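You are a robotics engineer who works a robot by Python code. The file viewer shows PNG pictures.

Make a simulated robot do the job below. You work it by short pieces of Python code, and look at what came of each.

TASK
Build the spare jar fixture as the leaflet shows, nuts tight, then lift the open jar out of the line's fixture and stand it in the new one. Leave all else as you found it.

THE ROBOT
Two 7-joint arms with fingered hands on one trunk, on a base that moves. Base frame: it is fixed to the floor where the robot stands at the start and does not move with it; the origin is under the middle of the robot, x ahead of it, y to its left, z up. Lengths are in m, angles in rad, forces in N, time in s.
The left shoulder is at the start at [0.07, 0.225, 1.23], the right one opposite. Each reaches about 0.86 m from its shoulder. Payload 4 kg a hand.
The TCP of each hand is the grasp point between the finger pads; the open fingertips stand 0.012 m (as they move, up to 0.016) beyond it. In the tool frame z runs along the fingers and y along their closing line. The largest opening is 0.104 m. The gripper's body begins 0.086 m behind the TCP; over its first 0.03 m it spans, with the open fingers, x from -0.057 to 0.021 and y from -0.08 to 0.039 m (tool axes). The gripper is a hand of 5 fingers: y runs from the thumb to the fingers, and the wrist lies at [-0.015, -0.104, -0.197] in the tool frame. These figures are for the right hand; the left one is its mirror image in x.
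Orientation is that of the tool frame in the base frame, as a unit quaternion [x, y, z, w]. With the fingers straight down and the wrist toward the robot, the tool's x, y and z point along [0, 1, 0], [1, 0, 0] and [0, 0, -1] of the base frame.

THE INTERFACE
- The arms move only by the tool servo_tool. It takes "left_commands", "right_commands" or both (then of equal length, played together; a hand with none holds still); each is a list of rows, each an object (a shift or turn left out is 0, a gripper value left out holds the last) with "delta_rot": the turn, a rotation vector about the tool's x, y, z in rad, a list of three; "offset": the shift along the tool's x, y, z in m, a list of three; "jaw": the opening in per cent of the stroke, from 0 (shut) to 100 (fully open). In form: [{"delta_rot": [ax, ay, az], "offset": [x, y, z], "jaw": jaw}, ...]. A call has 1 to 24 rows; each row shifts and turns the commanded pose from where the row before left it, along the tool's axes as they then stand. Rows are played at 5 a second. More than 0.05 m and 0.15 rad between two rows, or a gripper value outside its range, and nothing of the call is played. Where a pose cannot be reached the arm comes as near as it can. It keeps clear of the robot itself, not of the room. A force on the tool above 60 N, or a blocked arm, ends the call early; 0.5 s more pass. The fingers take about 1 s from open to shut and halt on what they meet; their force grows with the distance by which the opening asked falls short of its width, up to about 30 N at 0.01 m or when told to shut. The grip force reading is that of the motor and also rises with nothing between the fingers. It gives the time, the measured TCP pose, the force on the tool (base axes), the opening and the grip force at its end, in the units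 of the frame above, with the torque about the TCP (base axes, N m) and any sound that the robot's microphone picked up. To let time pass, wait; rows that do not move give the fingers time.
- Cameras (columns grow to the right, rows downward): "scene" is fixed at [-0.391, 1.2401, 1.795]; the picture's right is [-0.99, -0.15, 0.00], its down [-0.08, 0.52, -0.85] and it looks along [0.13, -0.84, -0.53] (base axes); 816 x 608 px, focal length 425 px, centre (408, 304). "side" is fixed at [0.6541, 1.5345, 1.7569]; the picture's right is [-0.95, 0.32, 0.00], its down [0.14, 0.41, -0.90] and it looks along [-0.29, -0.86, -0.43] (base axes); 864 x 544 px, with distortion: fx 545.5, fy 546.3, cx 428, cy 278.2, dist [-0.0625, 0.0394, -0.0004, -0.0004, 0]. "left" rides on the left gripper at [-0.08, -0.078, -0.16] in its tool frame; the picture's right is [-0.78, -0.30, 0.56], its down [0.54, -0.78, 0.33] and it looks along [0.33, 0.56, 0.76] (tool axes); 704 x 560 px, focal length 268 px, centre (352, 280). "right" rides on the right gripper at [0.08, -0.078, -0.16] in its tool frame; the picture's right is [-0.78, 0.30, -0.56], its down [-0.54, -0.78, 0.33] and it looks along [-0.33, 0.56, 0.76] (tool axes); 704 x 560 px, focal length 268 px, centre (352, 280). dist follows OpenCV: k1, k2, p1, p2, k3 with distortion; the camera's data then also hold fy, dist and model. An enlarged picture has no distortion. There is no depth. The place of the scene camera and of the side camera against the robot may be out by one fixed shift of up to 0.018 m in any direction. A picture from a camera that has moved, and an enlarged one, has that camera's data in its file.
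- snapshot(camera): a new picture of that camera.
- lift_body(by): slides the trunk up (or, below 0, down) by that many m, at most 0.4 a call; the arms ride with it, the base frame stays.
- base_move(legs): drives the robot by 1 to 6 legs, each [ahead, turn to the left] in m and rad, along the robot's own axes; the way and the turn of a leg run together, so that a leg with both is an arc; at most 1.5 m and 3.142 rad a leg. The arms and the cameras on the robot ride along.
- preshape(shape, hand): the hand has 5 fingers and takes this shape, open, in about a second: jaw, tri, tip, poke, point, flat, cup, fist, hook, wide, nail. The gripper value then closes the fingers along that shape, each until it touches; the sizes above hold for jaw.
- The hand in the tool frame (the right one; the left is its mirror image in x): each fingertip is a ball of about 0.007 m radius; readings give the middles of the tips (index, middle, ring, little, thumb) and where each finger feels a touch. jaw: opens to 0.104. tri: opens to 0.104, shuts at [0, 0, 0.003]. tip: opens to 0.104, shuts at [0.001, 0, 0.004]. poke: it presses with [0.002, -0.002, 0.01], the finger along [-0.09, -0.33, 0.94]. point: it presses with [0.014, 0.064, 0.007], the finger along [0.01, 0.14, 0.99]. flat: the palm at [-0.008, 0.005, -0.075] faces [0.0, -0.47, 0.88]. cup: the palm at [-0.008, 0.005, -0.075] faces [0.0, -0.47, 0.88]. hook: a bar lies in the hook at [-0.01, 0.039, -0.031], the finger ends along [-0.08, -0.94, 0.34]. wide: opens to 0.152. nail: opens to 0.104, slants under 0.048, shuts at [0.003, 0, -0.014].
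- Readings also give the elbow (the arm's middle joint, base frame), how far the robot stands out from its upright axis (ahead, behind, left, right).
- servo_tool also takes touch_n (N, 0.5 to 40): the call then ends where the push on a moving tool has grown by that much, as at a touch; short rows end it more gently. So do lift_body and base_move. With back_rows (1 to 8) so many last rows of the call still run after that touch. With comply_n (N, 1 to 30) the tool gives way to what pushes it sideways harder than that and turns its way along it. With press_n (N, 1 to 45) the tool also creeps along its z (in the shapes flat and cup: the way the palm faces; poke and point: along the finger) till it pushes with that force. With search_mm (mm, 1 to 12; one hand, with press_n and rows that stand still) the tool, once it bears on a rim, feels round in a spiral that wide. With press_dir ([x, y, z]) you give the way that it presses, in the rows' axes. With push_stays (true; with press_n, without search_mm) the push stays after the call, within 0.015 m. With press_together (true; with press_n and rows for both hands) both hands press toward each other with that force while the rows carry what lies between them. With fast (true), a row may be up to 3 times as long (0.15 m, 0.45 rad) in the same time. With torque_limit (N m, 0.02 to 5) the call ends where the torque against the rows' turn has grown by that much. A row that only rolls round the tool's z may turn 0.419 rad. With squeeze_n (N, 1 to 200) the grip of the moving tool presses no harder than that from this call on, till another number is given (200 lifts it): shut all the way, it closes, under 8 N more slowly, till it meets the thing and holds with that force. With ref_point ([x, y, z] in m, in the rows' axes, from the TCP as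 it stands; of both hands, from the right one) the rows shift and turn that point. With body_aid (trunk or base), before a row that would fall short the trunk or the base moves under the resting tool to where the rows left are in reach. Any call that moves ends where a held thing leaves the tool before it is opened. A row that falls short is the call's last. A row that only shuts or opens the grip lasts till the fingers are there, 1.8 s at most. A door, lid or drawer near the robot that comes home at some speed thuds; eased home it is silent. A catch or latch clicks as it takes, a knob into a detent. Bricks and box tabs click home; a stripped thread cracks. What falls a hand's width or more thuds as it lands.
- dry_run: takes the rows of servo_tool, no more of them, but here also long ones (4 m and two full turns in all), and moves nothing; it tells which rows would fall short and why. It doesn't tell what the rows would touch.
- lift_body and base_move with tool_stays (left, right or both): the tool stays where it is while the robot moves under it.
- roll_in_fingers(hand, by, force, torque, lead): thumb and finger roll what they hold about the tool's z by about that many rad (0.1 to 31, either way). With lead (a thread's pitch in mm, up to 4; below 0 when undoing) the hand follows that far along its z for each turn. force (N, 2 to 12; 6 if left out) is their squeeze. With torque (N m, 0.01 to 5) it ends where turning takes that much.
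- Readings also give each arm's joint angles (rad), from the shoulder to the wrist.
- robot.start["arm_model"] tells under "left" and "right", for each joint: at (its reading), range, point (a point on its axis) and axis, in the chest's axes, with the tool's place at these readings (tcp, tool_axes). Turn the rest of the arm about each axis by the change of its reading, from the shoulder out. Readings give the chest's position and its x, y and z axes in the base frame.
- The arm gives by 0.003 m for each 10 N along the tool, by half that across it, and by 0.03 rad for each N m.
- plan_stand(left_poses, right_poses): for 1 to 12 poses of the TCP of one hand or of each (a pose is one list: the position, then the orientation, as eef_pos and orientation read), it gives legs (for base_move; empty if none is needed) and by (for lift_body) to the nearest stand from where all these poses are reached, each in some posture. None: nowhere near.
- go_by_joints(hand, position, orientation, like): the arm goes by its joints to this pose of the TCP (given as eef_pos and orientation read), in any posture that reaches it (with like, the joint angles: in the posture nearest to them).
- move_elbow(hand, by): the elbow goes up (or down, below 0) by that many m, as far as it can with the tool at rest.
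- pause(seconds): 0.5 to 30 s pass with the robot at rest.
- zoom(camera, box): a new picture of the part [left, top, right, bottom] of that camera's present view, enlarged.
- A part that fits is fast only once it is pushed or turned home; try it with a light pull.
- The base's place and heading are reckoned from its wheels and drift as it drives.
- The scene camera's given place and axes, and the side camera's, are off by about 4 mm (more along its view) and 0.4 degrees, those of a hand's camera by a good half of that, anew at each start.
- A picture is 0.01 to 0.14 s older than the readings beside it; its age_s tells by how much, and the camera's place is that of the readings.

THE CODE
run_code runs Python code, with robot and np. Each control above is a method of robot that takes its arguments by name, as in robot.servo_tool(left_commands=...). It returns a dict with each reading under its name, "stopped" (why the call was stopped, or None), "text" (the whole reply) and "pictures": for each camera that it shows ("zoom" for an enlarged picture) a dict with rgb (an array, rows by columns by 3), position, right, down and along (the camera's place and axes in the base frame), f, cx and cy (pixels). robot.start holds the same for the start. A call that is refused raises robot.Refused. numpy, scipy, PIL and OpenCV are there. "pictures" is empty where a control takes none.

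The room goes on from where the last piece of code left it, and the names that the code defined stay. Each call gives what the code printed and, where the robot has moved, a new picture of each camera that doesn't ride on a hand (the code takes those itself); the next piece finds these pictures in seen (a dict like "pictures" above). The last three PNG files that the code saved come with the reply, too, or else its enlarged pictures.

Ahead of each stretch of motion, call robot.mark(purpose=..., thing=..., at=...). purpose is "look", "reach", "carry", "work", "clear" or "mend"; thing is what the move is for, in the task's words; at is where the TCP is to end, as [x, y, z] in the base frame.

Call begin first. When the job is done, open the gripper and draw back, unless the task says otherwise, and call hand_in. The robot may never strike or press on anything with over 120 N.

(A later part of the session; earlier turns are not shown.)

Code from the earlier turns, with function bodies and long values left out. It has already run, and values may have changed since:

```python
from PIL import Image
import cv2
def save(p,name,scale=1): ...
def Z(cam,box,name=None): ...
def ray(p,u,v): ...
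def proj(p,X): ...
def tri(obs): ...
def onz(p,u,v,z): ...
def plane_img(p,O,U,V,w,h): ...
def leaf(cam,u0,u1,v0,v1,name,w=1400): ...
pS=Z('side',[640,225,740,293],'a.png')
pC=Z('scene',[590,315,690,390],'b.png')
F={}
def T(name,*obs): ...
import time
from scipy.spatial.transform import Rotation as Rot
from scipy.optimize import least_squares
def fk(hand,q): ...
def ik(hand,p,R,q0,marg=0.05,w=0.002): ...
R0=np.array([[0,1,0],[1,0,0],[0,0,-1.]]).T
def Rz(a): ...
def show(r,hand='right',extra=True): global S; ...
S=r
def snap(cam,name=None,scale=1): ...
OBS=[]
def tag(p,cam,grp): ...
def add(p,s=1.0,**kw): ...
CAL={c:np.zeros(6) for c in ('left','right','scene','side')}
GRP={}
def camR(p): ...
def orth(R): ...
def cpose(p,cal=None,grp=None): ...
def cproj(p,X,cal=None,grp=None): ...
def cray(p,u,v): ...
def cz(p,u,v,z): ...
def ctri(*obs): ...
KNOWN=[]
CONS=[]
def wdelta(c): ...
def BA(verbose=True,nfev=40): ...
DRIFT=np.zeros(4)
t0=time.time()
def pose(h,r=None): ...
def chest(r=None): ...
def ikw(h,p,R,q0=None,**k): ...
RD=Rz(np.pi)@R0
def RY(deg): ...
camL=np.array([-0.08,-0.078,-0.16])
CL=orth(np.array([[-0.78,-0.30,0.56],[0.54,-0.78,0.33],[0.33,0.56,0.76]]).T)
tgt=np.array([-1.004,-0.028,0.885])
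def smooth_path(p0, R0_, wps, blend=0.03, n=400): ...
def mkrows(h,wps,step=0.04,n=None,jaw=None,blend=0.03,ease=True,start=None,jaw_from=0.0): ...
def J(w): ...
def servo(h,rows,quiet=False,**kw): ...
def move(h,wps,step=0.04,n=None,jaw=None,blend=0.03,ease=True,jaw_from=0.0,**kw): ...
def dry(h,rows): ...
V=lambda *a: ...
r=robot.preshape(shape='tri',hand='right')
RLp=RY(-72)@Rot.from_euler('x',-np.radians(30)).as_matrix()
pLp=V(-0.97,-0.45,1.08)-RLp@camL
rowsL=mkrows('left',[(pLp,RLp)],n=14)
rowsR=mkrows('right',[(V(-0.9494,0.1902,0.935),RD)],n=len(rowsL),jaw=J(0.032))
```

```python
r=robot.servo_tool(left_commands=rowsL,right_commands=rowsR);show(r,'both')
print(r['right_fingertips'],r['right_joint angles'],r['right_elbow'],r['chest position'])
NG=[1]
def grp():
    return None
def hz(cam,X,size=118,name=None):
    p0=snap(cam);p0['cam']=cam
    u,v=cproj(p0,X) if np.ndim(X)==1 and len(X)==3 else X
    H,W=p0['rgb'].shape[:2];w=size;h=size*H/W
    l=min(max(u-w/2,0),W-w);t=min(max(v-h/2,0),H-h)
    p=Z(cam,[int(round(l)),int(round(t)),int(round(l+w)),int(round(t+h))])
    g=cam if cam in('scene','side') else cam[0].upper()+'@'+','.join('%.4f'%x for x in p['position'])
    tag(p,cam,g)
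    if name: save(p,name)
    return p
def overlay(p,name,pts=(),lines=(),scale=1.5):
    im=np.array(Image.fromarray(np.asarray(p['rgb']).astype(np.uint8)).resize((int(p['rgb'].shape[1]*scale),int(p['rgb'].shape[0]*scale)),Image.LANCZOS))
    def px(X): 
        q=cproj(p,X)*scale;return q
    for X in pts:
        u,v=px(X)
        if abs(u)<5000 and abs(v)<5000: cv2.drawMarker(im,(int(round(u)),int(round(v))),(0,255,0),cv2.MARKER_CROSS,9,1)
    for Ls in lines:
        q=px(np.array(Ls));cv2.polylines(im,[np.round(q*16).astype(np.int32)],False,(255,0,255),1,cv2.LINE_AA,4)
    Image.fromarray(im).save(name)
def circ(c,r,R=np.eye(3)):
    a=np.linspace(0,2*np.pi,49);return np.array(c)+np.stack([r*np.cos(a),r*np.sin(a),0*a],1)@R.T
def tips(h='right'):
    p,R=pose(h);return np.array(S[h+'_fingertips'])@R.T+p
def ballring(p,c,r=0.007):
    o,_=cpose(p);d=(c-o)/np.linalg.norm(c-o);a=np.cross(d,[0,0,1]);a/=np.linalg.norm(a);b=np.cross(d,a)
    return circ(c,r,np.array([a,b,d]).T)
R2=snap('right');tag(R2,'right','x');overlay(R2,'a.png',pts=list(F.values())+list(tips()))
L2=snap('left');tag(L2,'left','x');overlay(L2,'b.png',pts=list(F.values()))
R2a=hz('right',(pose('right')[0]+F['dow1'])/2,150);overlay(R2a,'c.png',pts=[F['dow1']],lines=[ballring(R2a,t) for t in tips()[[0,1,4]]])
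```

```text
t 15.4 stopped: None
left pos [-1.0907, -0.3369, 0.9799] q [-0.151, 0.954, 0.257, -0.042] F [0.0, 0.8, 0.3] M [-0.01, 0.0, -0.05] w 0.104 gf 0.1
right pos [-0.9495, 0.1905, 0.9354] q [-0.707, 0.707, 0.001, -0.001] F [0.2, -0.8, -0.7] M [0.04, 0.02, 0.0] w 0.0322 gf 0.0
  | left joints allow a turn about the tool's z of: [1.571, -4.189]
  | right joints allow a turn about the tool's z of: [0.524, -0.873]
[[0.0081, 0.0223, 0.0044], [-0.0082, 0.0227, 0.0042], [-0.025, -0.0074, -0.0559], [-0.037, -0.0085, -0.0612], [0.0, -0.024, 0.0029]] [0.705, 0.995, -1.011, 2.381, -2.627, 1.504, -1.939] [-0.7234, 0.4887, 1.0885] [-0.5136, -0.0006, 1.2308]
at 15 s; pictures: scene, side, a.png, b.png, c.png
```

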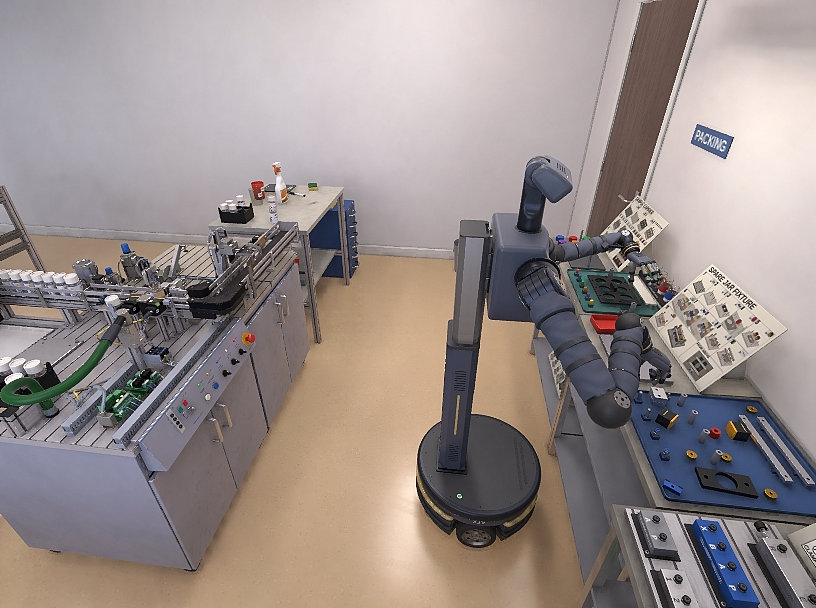

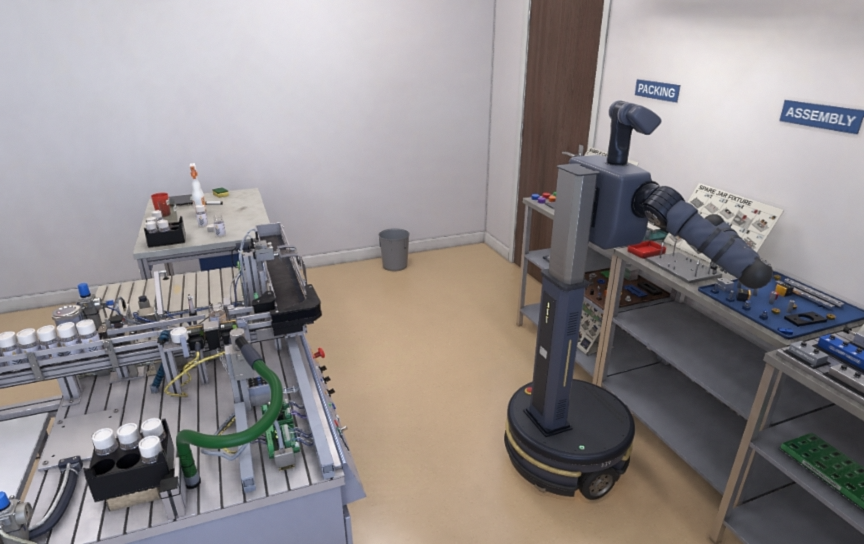

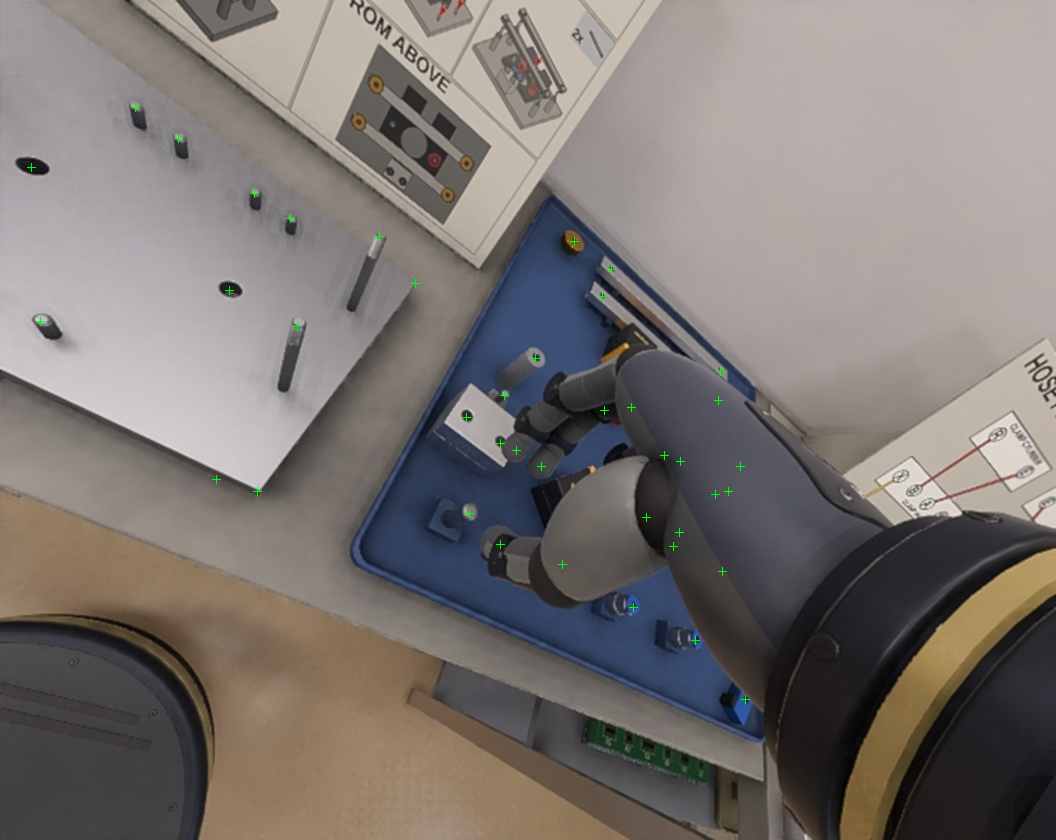

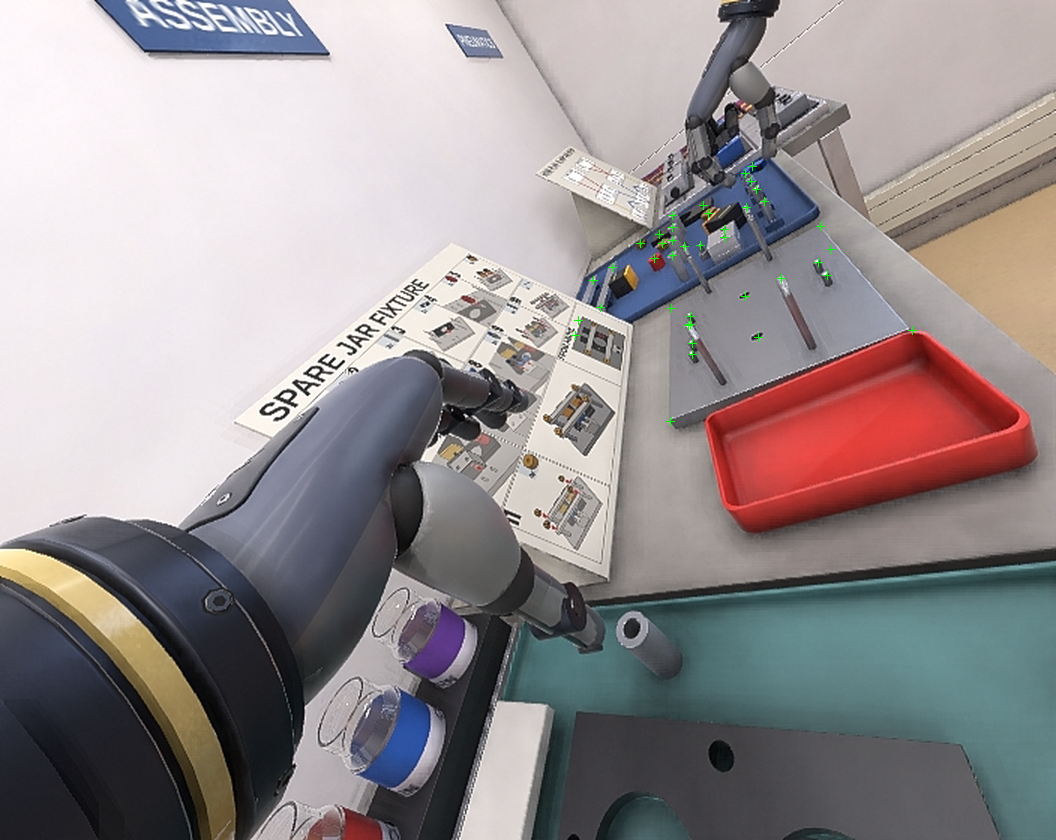

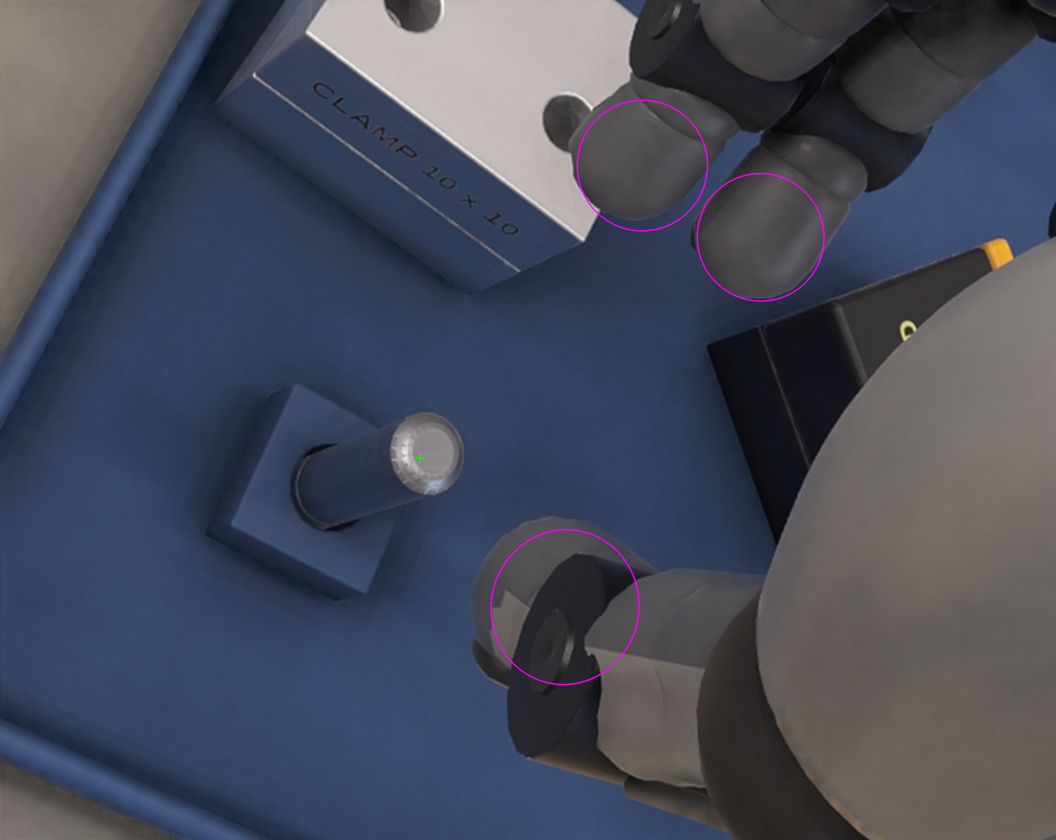

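```python
R2b=hz('right',(F['studFR']+F['pinH4']+F['studBR'])/3,190,'a.png')
R2c=hz('right',np.array([75,150]),200,'b.png')
L2a=hz('left',V(-1.0,-0.03,0.885),160,'c.png')
```

```text
at 15 s; pictures: a.png, b.png, c.png
```

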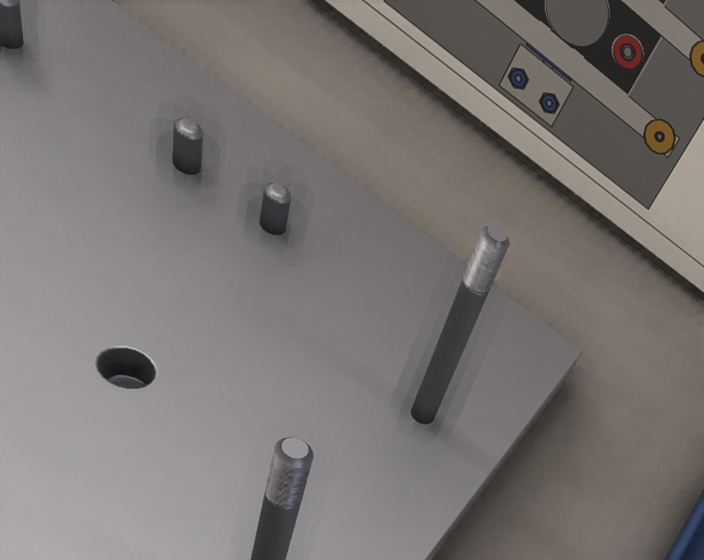

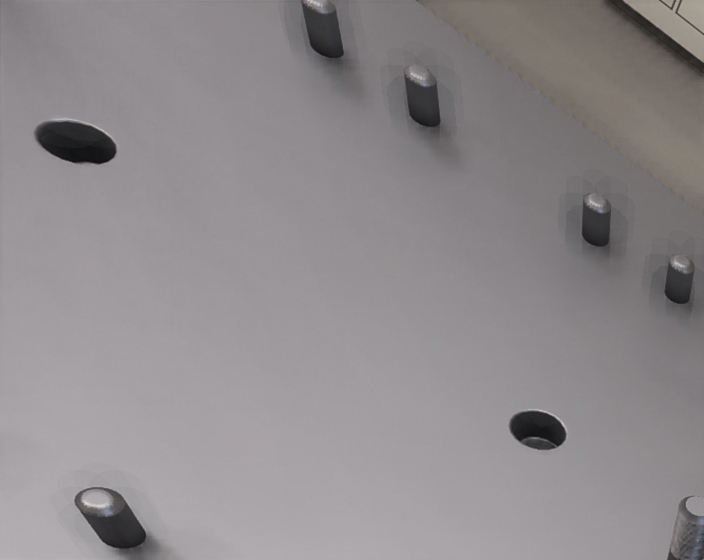

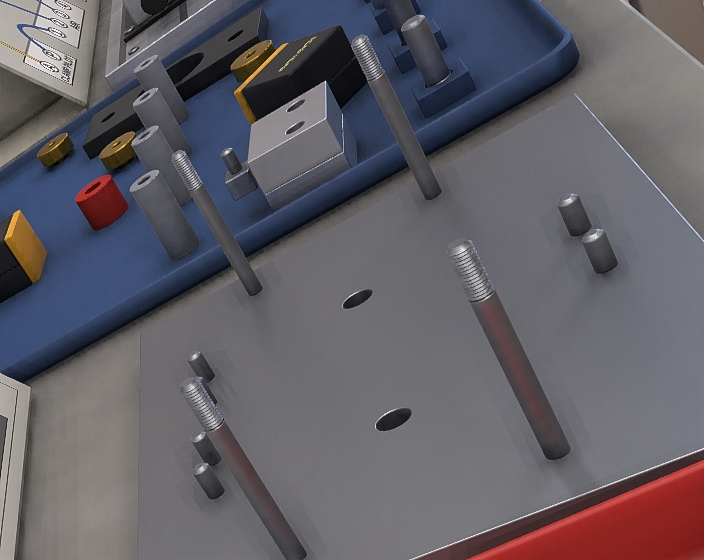

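```python
add(R2b,1,holeR=(126.5,367.5),pinH3=(187.5,126),pinH4=(277,190),studBR=(496.5,234),studFR=(294.5,447.5),pl_BR=(582,351))
add(R2c,1,holeL=(76,141),holeR=(538,429.5),pinC2=(96,497),pinH2=(418,72))
add(L2a,1,holeL=(393,419.5),holeR=(357,299),studFL=(459,244.5),studBL=(189,382),studFR=(359,39),studBR=(178,154.5),pl_FR=(576,95),pinC1=(594,234),pinC2=(568,198.5),cylh1=(295,128.5),cylh2=(296,105),sp1=(145,180),sp2=(146,134),sp3=(147,96),sp4=(148,63),dow1=(412,21),red=(93,188),cylpin=(227,151))
add(R2a,1,dow1=(434/1.5,451/1.5))
BA()
print('dowel err',(pose('right')[0]-F['dow1'])*1000)
overlay(R2a,'c.png',pts=[F['dow1']],lines=[ballring(R2a,t) for t in tips()[[0,1,4]]]+[circ(F['dow1']-V(0,0,d),0.005) for d in (0.002,0.026)])
```

```text
cost 26.22969848012367 rms 0.5300521021748078 bad [('r1b', 'side', array([-1. , -2.7]))]
left [ 0.0003 -0.0003 -0.0012 -0.0014 -0.0035 -0.002 ]
right [-0.0004  0.0003  0.0002 -0.0003  0.0025  0.0002]
scene [-0.032  -0.0109  0.0021 -0.0026  0.0254  0.0119]
side [-0.0454 -0.0125  0.0202  0.0013  0.029   0.0149]
drift [-0.0076 -0.0007  0.0052 -0.0301]
cylh1 [-1.006   0.1645  0.8791]
cylh2 [-1.0032  0.1923  0.8792]
cylpin [-1.0363  0.1813  0.8814]
dow1 [-0.9501  0.1895  0.8849]
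dow2 [-0.9506  0.2603  0.8848]
fit1 [-0.9504  0.332   0.8785]
fit2 [-0.9518  0.4018  0.8773]
holeL [-1.0044 -0.0737  0.8566]
holeR [-1.0048  0.0182  0.8566]
jaw [-0.9345  0.4992  0.8569]
nest1 [-1.0293  0.4598  0.8585]
nest2 [-1.1217  0.4688  0.8571]
nut1 [-1.0235  0.39    0.8587]
nut2 [-1.1116  0.3873  0.8587]
nut3 [-1.2774  0.1907  0.8586]
nut4 [-1.1663  0.489   0.8587]
pinC1 [-0.9385 -0.0426  0.869 ]
pinC2 [-0.9388 -0.0128  0.8691]
pinH1 [-1.062  -0.0708  0.869 ]
pinH2 [-1.0621 -0.0492  0.869 ]
pinH3 [-1.0624 -0.0071  0.869 ]
pinH4 [-1.0625  0.0147  0.8689]
pl_BL [-1.0914 -0.1472  0.8567]
pl_BR [-1.0921  0.0914  0.8566]
pl_FL [-0.9168 -0.1467  0.8567]
pl_FR [-0.9176  0.0913  0.8565]
r1a [-1.2277  0.2409  0.8633]
r1b [-1.2286  0.4365  0.8633]
r2a [-1.2783  0.2421  0.8634]
r2b [-1.2788  0.4379  0.8633]
red [-1.1202  0.3041  0.8673]
sp1 [-1.0748  0.189   0.889 ]
sp2 [-1.0748  0.26    0.889 ]
sp3 [-1.0753  0.3309  0.889 ]
sp4 [-1.0751  0.4025  0.889 ]
studBL [-1.039  -0.1256  0.9261]
studBR [-1.0397  0.0699  0.9261]
studFL [-0.9692 -0.1254  0.9261]
studFR [-0.97    0.0702  0.9262]
dowel err [ 0.6202  1.0139 50.493 ]
at 15 s; pictures: c.png
```

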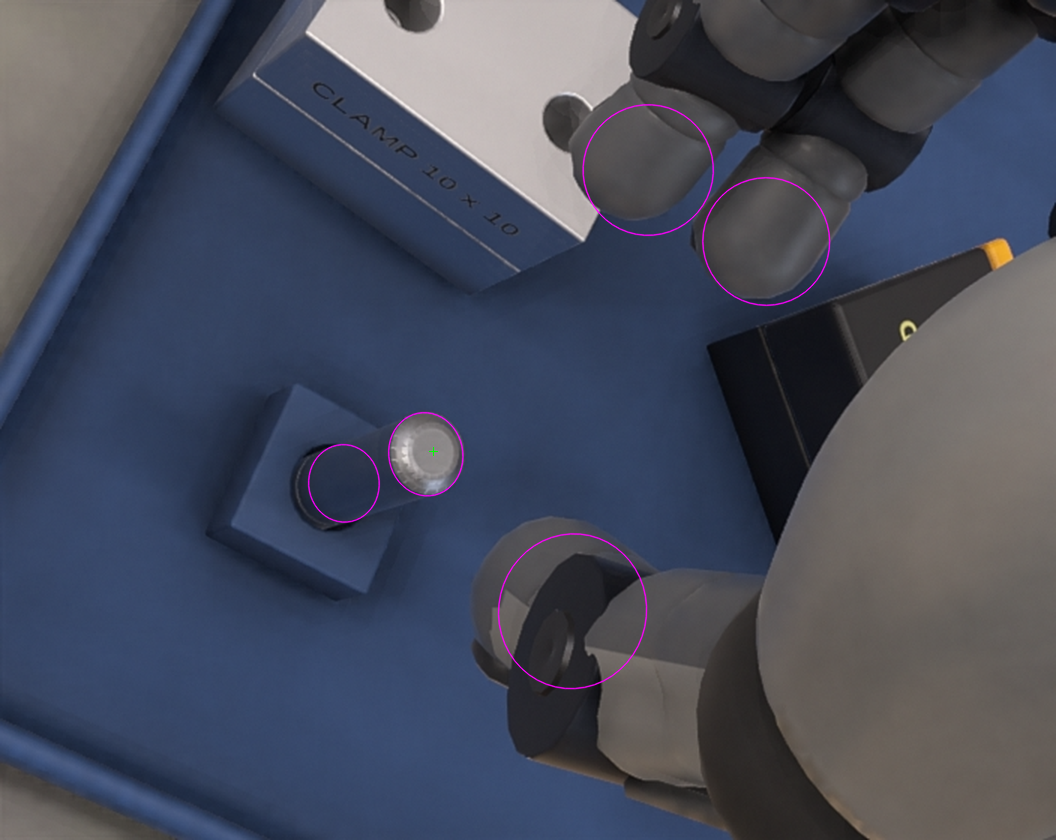

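```python
tp=tips()
KNOWN+= [(R2a,635/1.5,155/1.5,tp[0],3),(R2a,757/1.5,234/1.5,tp[1],3),(R2a,555/1.5,597/1.5,tp[4],5)]
BA(False)
L2b=hz('left',pose('right')[0],100);overlay(L2b,'a.png',lines=[ballring(L2b,t) for t in tp[[0,1,4]]])
S2=hz('scene',pose('right')[0],100);overlay(S2,'b.png',lines=[ballring(S2,t) for t in tp[[0,1,4]]])
print(F['dow1'],F['holeL'],F['holeR'])
```

```text
cost 28.241875723691436 rms 0.6067242654493034 bad [('r1b', 'side', array([-0.9, -2.7])), ('known', 'R@-0.8731,0.1101,1.0937', array([1.4, 2.7])), ('known', 'R@-0.8731,0.1101,1.0937', array([3.2, 0.7]))]
left [ 0.0006 -0.0004 -0.0017 -0.0017 -0.0033 -0.0024]
right [ 0.0007  0.0014  0.0003 -0.0001  0.0025 -0.0003]
scene [-0.0341 -0.0101 -0.0019 -0.0026  0.0251  0.0116]
side [-0.0463 -0.0114  0.014   0.0013  0.0283  0.0148]
drift [-0.0046  0.0036  0.0067 -0.0295]
[-0.9497  0.191   0.8845] [-1.004  -0.0728  0.8561] [-1.0044  0.0193  0.8561]
at 15 s; pictures: a.png, b.png
```

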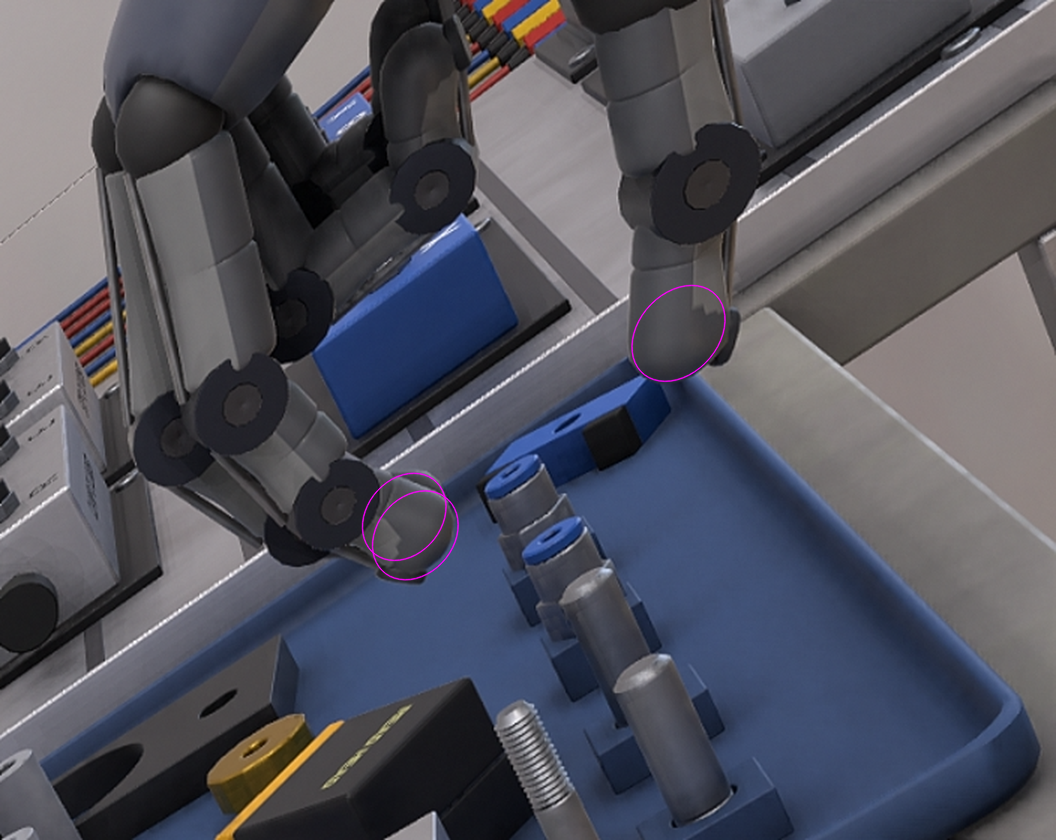

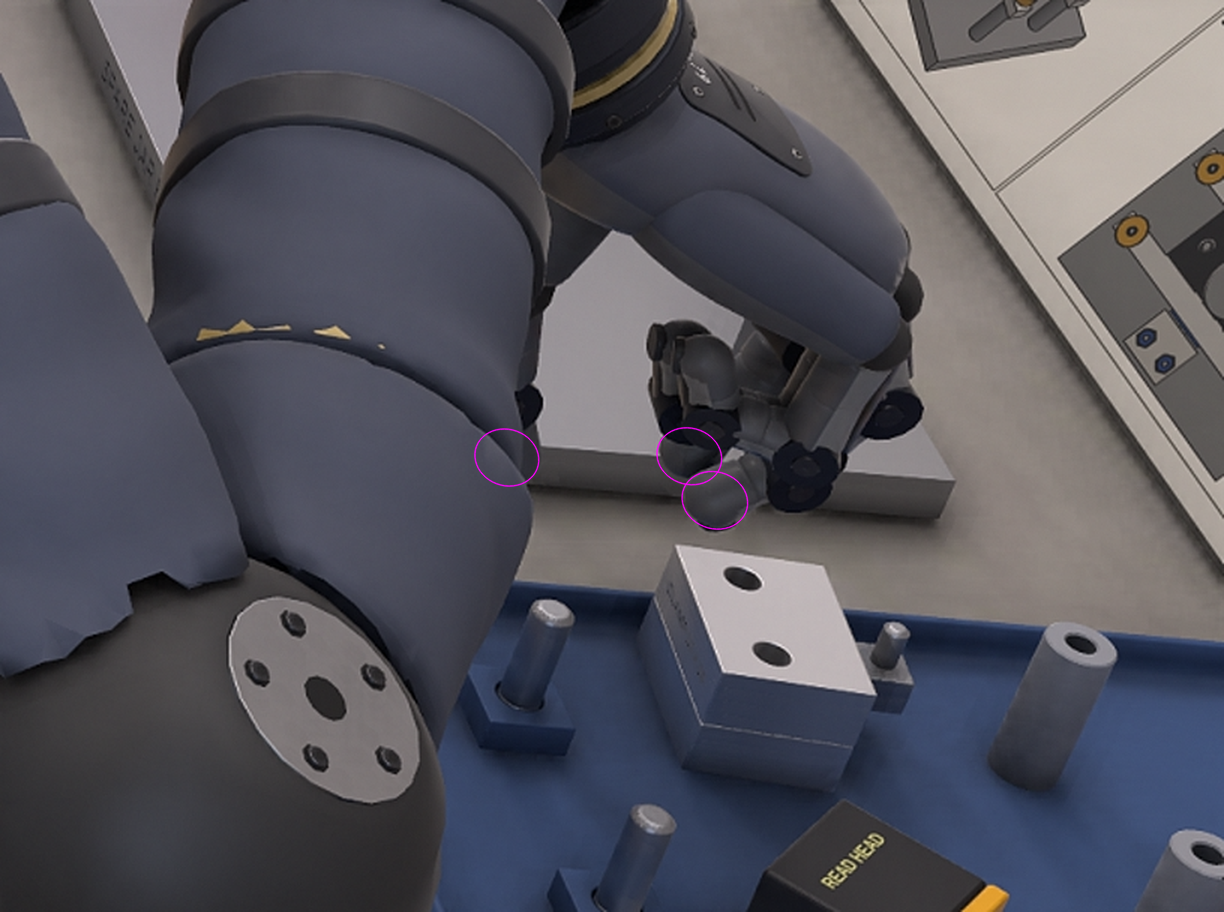

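```python
g=V(F['dow1'][0]+0.001,F['dow1'][1],0.879)
robot.mark(purpose='reach',thing='first dowel',at=g.tolist())
r=move('right',[(g,RD)],step=0.025,jaw=J(0.022))
r=servo('right',[{'jaw':0}],squeeze_n=20);print(r['text'])
A=hz('right',pose('right')[0],118);overlay(A,'a.png',lines=[ballring(A,t) for t in tips()[[0,1,4]]],pts=[F['dow1']])
B=hz('left',pose('right')[0],80);overlay(B,'b.png',lines=[ballring(B,t) for t in tips()[[0,1,4]]],pts=[F['dow1']])
```

```text
t 16.9 stopped: None
right pos [-0.9473, 0.1904, 0.8809] q [0.707, -0.707, 0.003, -0.004] F [0.4, -0.7, -0.4] M [-0.02, -0.03, 0.0] w 0.0216 gf 0.0
  | right joints allow a turn about the tool's z of: [5.236, -0.873]
  err mm [ 1.4 -0.6  1.9] deg [ 0.08 -0.57  0.  ]
t 18.6 stopped: None
right pos [-0.9458, 0.192, 0.88] q [0.707, -0.707, 0.003, -0.003] F [2.6, 0.4, 0.7] M [0.0, 0.02, 0.04] w 0.0 gf 20.2
  | left_mean force: [0.01, 0.21, -0.05]
  | right_mean force: [0.35, 0.15, 0.41]
  | right joints allow a turn about the tool's z of: [5.236, -0.873]
time: 18.6
left_eef_pos: [-1.0916, -0.3372, 0.9811]
left_orientation: [-0.151, 0.954, 0.257, -0.042]
left_ft_force: [0.4, -0.3, 1.0]
left_mean force: [0.01, 0.21, -0.05]
left_moment: [-0.05, 0.0, -0.02]
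left_gripper_width: 0.104
left_grip_force: 0.0
left_shape: jaw
left_fingertips: [[-0.0059, 0.0586, 0.0028], [0.0107, 0.0599, 0.0037], [0.0277, 0.0597, 0.0005], [0.0426, 0.0575, -0.0193], [0.0, -0.0594, 0.0013]]
left_joint angles: [0.672, 0.686, -0.099, 1.1, 1.777, -1.597, -1.326]
left_elbow: [-0.7525, -0.4393, 1.0419]
right_eef_pos: [-0.9458, 0.192, 0.88]
right_orientation: [0.707, -0.707, 0.003, -0.003]
right_ft_force: [2.6, 0.4, 0.7]
right_mean force: [0.35, 0.15, 0.41]
right_moment: [0.0, 0.02, 0.04]
right_gripper_width: 0.0
right_grip_force: 20.2
right_shape: tri
right_fingertips: [[0.0081, 0.0004, 0.0016], [-0.0085, 0.003, 0.0013], [-0.0259, -0.0072, -0.0609], [-0.0359, -0.0085, -0.0659], [0.0003, 0.0019, 0.0001]]
right_joint angles: [0.604, 0.988, -1.084, 2.302, -2.766, 1.386, -1.915]
right_elbow: [-0.7097, 0.4862, 1.0726]
right joints allow a turn about the tool's z of: [5.236, -0.873]
trunk travel left (down, up): [-0.725, 0.215]
robot x, y, heading: [-0.514, -0.0058, -3.127]
stands out: [0.643, 0.27, 0.568, 0.563]
chest position: [-0.5139, 0.0003, 1.23]
chest axes: [[-0.9999, -0.0151, 0.0006], [0.0151, -0.9999, 0.0001], [0.0006, 0.0001, 1.0]]
at 19 s; pictures: scene, side, a.png, b.png
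```

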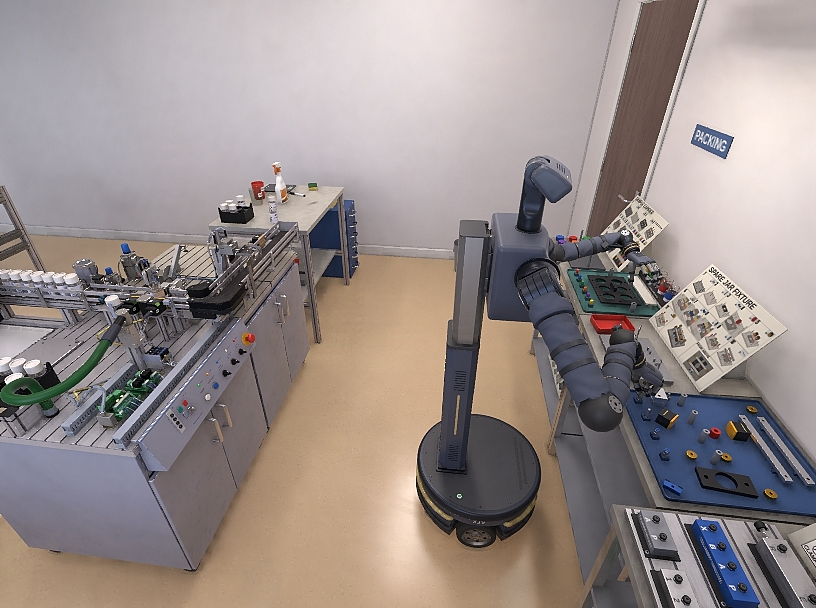

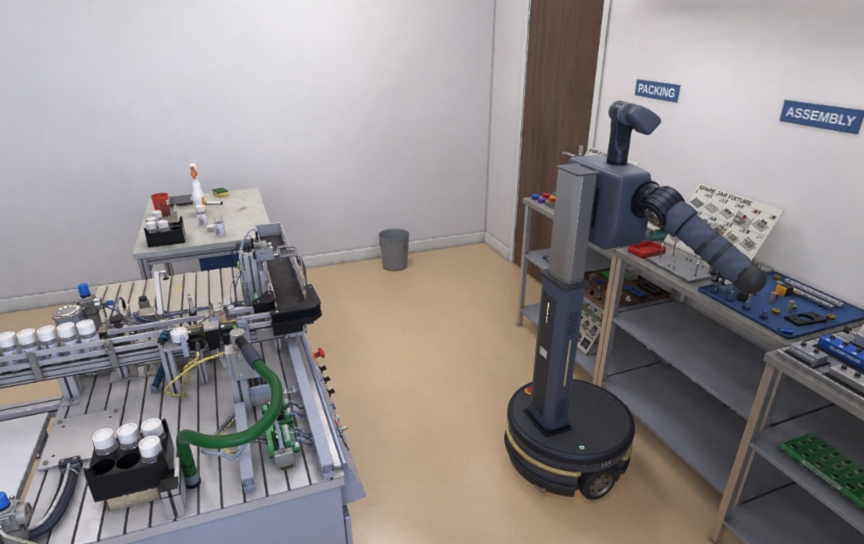

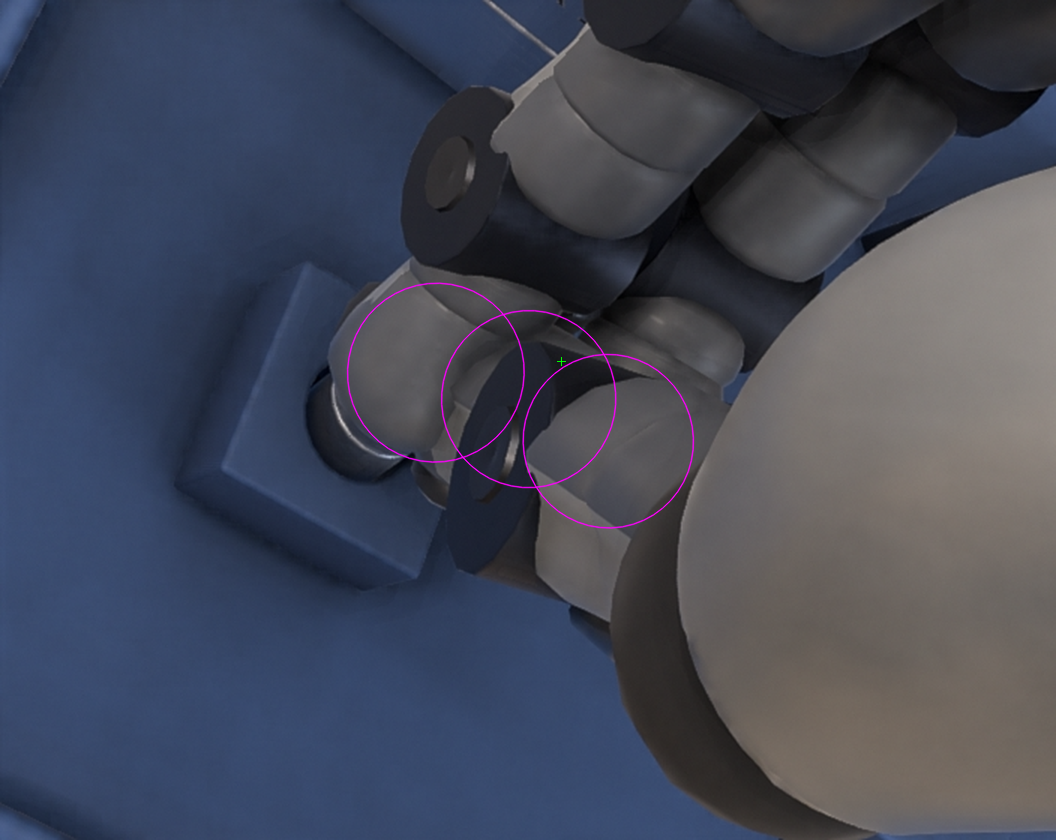

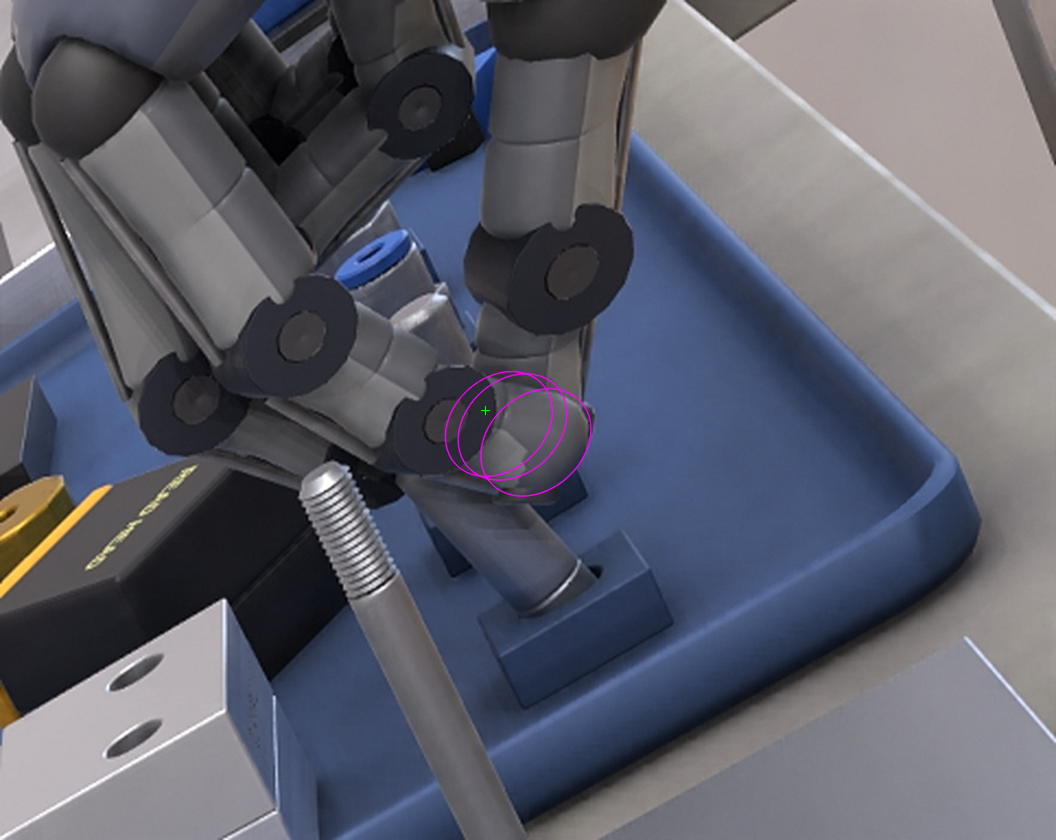

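```python
X=V(-0.955,0.191,0.872)
A=hz('scene',X,50,'a.png');B=hz('side',X,50,'b.png');Cc=hz('left',X,45,'c.png')
```

```text
at 19 s; pictures: a.png, b.png, c.png
```

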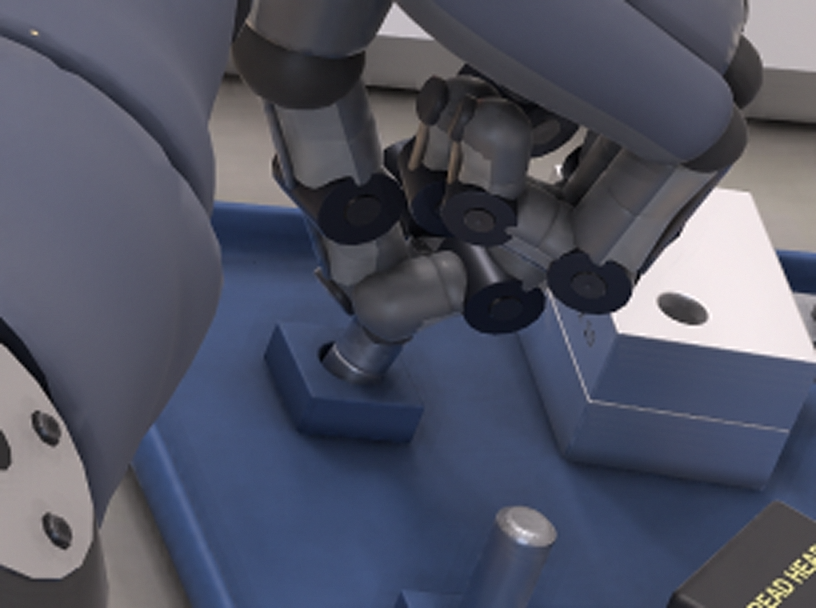

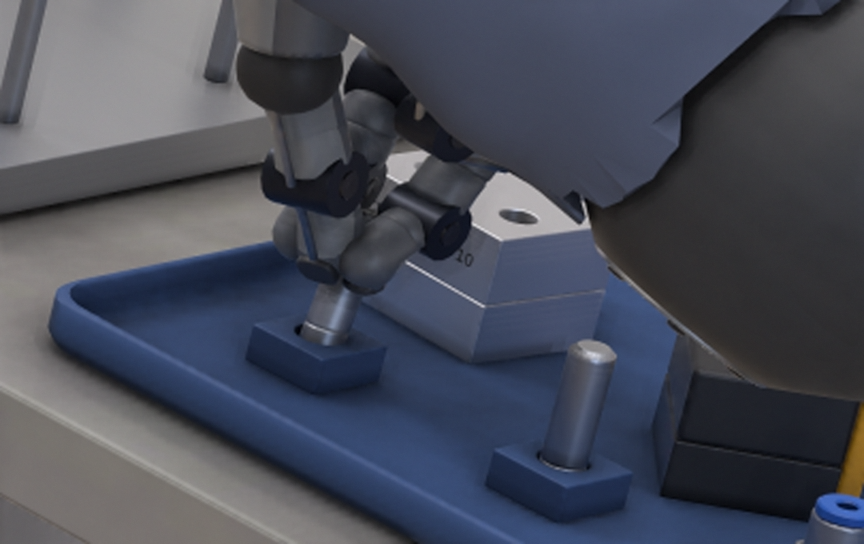

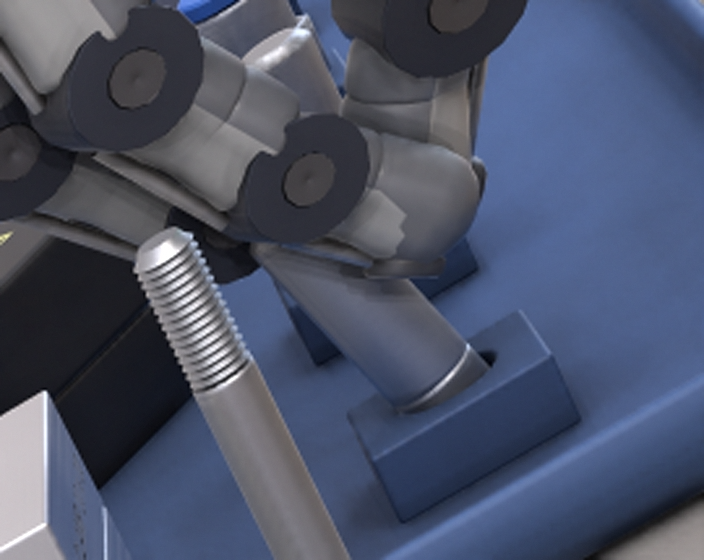

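```python
p,R=pose('right')
g=V(-0.9495,0.191,0.915)
robot.mark(purpose='mend',thing='first dowel',at=g.tolist())
r=move('right',[(p+V(0,0,0.015),RD),(g,RD)],step=0.015)
r=robot.preshape(shape='tip',hand='right');show(r);print(r['right_fingertips'])
X=F['dow1']-V(0,0,0.012)
A=hz('right',X,118);overlay(A,'a.png',pts=[F['dow1']],lines=[circ(F['dow1']-V(0,0,d),0.005) for d in (0.002,0.029)])
B=hz('left',X,60);overlay(B,'b.png',pts=[F['dow1']],lines=[circ(F['dow1']-V(0,0,d),0.005) for d in (0.002,0.029)])
```

```text
t 19.8 stopped: stopped in row 4 (right hand): the held thing left the tool; the commanded pose is now the measured one
right pos [-0.9492, 0.1908, 0.8976] q [0.707, -0.707, 0.0, 0.0] F [-0.4, -0.1, 0.5] M [0.02, -0.02, -0.01] w 0.0 gf 20.1
  | right joints allow a turn about the tool's z of: [0.698, -0.873]
  | stopped in row 4 (right hand): the held thing left the tool; the commanded pose is now the measured one
  err mm [  0.3  -0.2 -17.4] deg [0. 0. 0.]
t 20.7 stopped: None
right pos [-0.949, 0.1908, 0.8977] q [-0.707, 0.707, -0.001, -0.001] F [0.1, 0.2, -0.3] M [0.0, 0.02, -0.03] w 0.0958 gf 0.0
[[0.0011, 0.0534, 0.0036], [-0.0087, -0.0051, -0.0444], [-0.0258, -0.0067, -0.057], [-0.0368, -0.0082, -0.0643], [-0.0003, -0.0557, 0.0026]]
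at 21 s; pictures: scene, side, a.png, b.png
```

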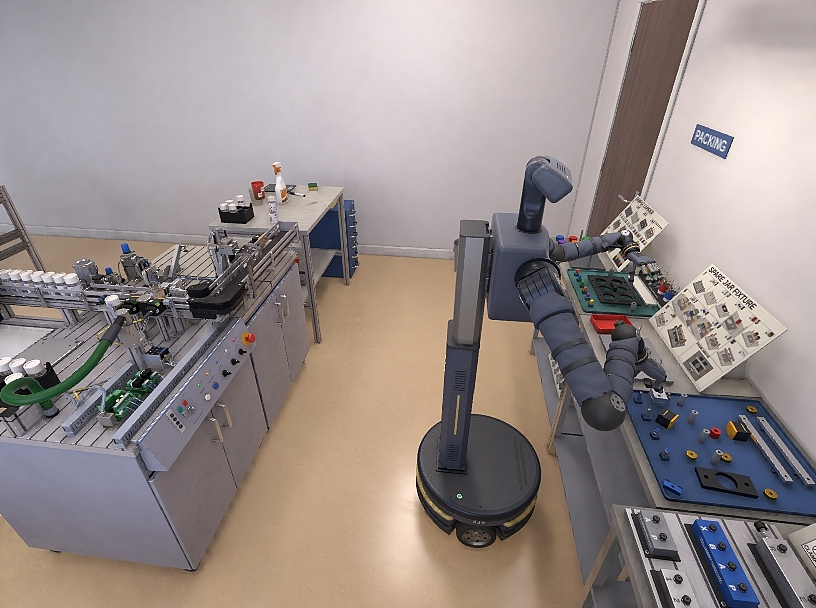

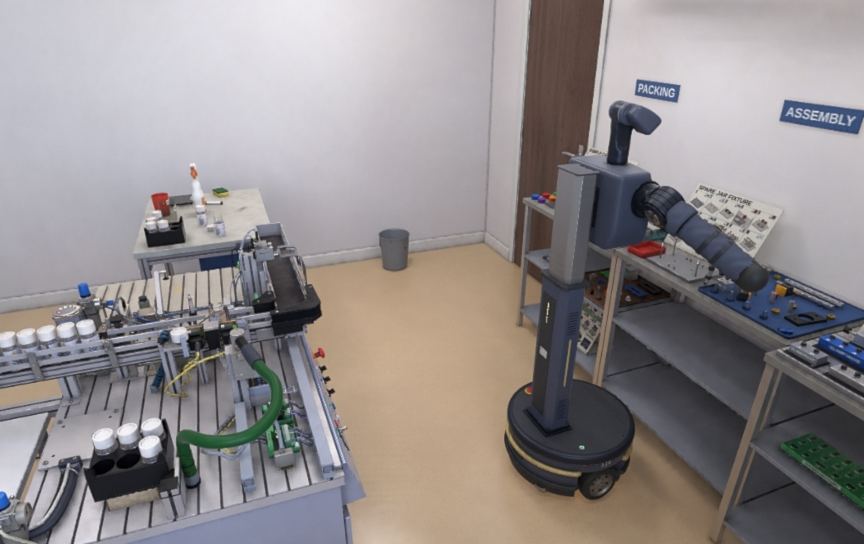

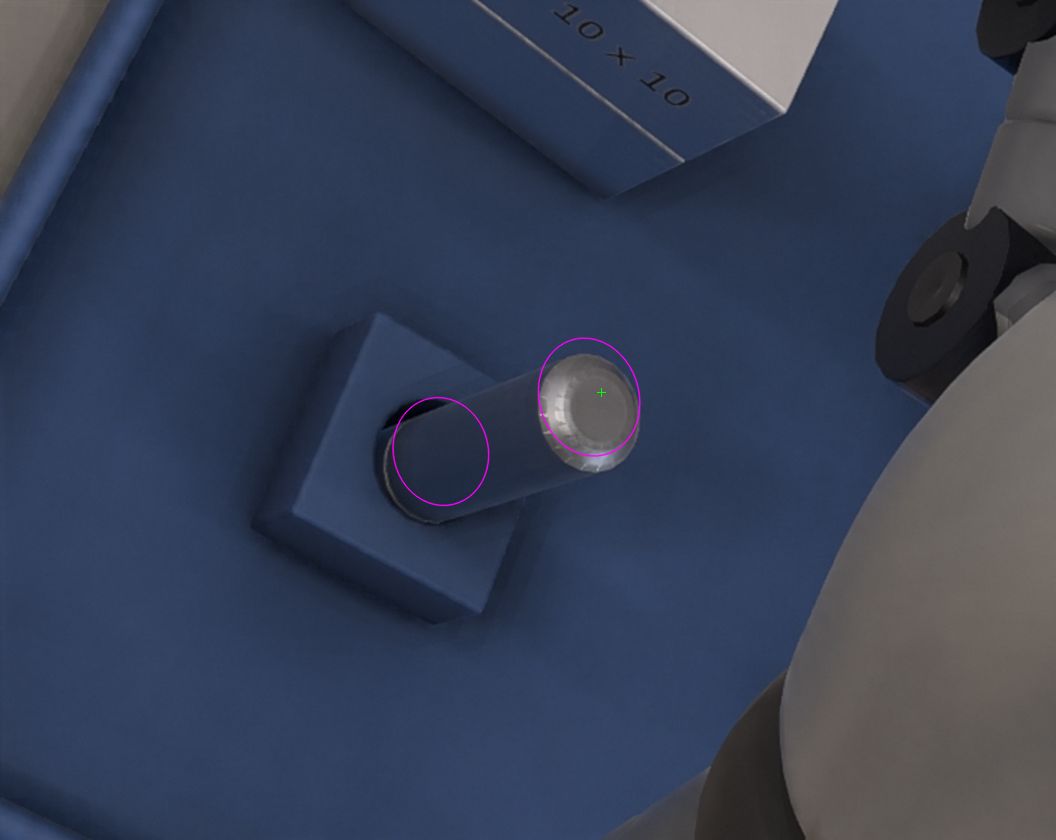

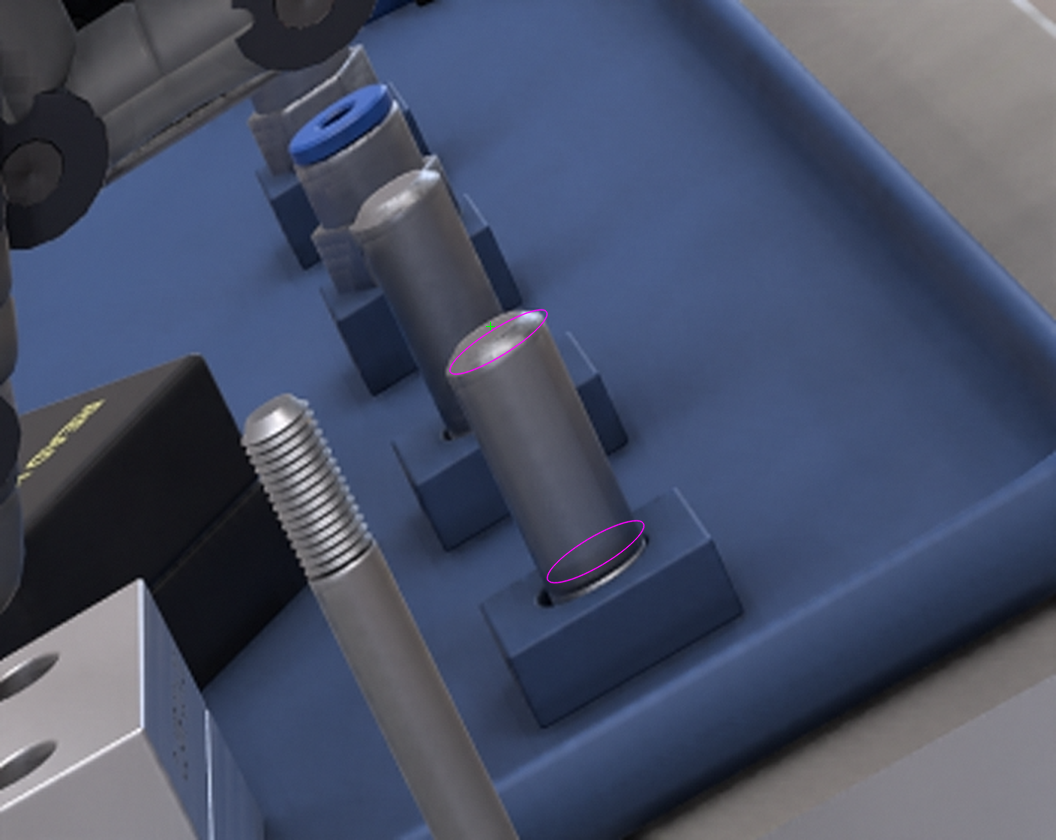

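```python
X=cz(A,601/1.5,409/1.5,0.8840);print(X,F['dow1'])
def ok(r):
    if r.get('stopped'): raise RuntimeError('stopped: '+str(r['stopped']))
    return r
g=V(X[0],X[1]+0.0005,0.8755)
robot.mark(purpose='mend',thing='first dowel',at=g.tolist())
p,R=pose('right')
ok(servo('right',[{'jaw':J(0.024)}]))
ok(move('right',[(g,RD)],step=0.012))
r=servo('right',[{'jaw':0}],squeeze_n=12);print(r['right_fingertips'])
def views(X=None,sr=118,sl=60,pts=(),lines=(),balls=(0,4)):
    global A,B
    X=pose('right')[0] if X is None else X
    A=hz('right',X,sr);overlay(A,'a.png',lines=[ballring(A,t) for t in tips()[list(balls)]]+list(lines),pts=pts)
    B=hz('left',X,sl);overlay(B,'b.png',lines=[ballring(B,t) for t in tips()[list(balls)]]+list(lines),pts=pts)
views()
```

```text
[-0.9486  0.1918  0.884 ] [-0.9497  0.191   0.8845]
t 22.7 stopped: None
right pos [-0.9491, 0.1907, 0.8976] q [0.707, -0.707, 0.0, 0.0] F [0.6, 0.0, -0.8] M [0.01, 0.02, 0.01] w 0.0227 gf 0.0
  | left_mean force: [-0.06, -0.08, 0.0]
  | right_mean force: [0.17, -0.07, -0.24]
  | right joints allow a turn about the tool's z of: [0.698, -0.873]
t 23.8 stopped: None
right pos [-0.948, 0.194, 0.8753] q [-0.707, 0.707, -0.001, 0.001] F [-0.1, -0.4, 0.7] M [0.0, -0.03, -0.02] w 0.0226 gf 0.0
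  | right joints allow a turn about the tool's z of: [5.236, -0.873]
  err mm [ 0.6  1.7 -0.2] deg [-0.   -0.16  0.  ]
t 25.3 stopped: None
right pos [-0.9493, 0.1933, 0.8752] q [-0.707, 0.707, 0.001, -0.001] F [-2.6, 0.1, 0.0] M [-0.01, 0.05, -0.01] w 0.0041 gf 6.3
  | left_mean force: [0.08, 0.1, 0.16]
  | right_mean force: [-0.9, 0.18, 0.29]
  | right_touch: [[0.001, 0.0044, 0.0047], -, -, -, [0.0022, -0.0071, 0.0025]]
  | right joints allow a turn about the tool's z of: [5.236, -0.873]
[[0.0016, 0.0073, 0.0047], [-0.0083, -0.004, -0.0525], [-0.0252, -0.0075, -0.0599], [-0.0357, -0.008, -0.0657], [-0.0007, -0.0126, 0.0022]]
at 25 s; pictures: scene, side, a.png, b.png
```

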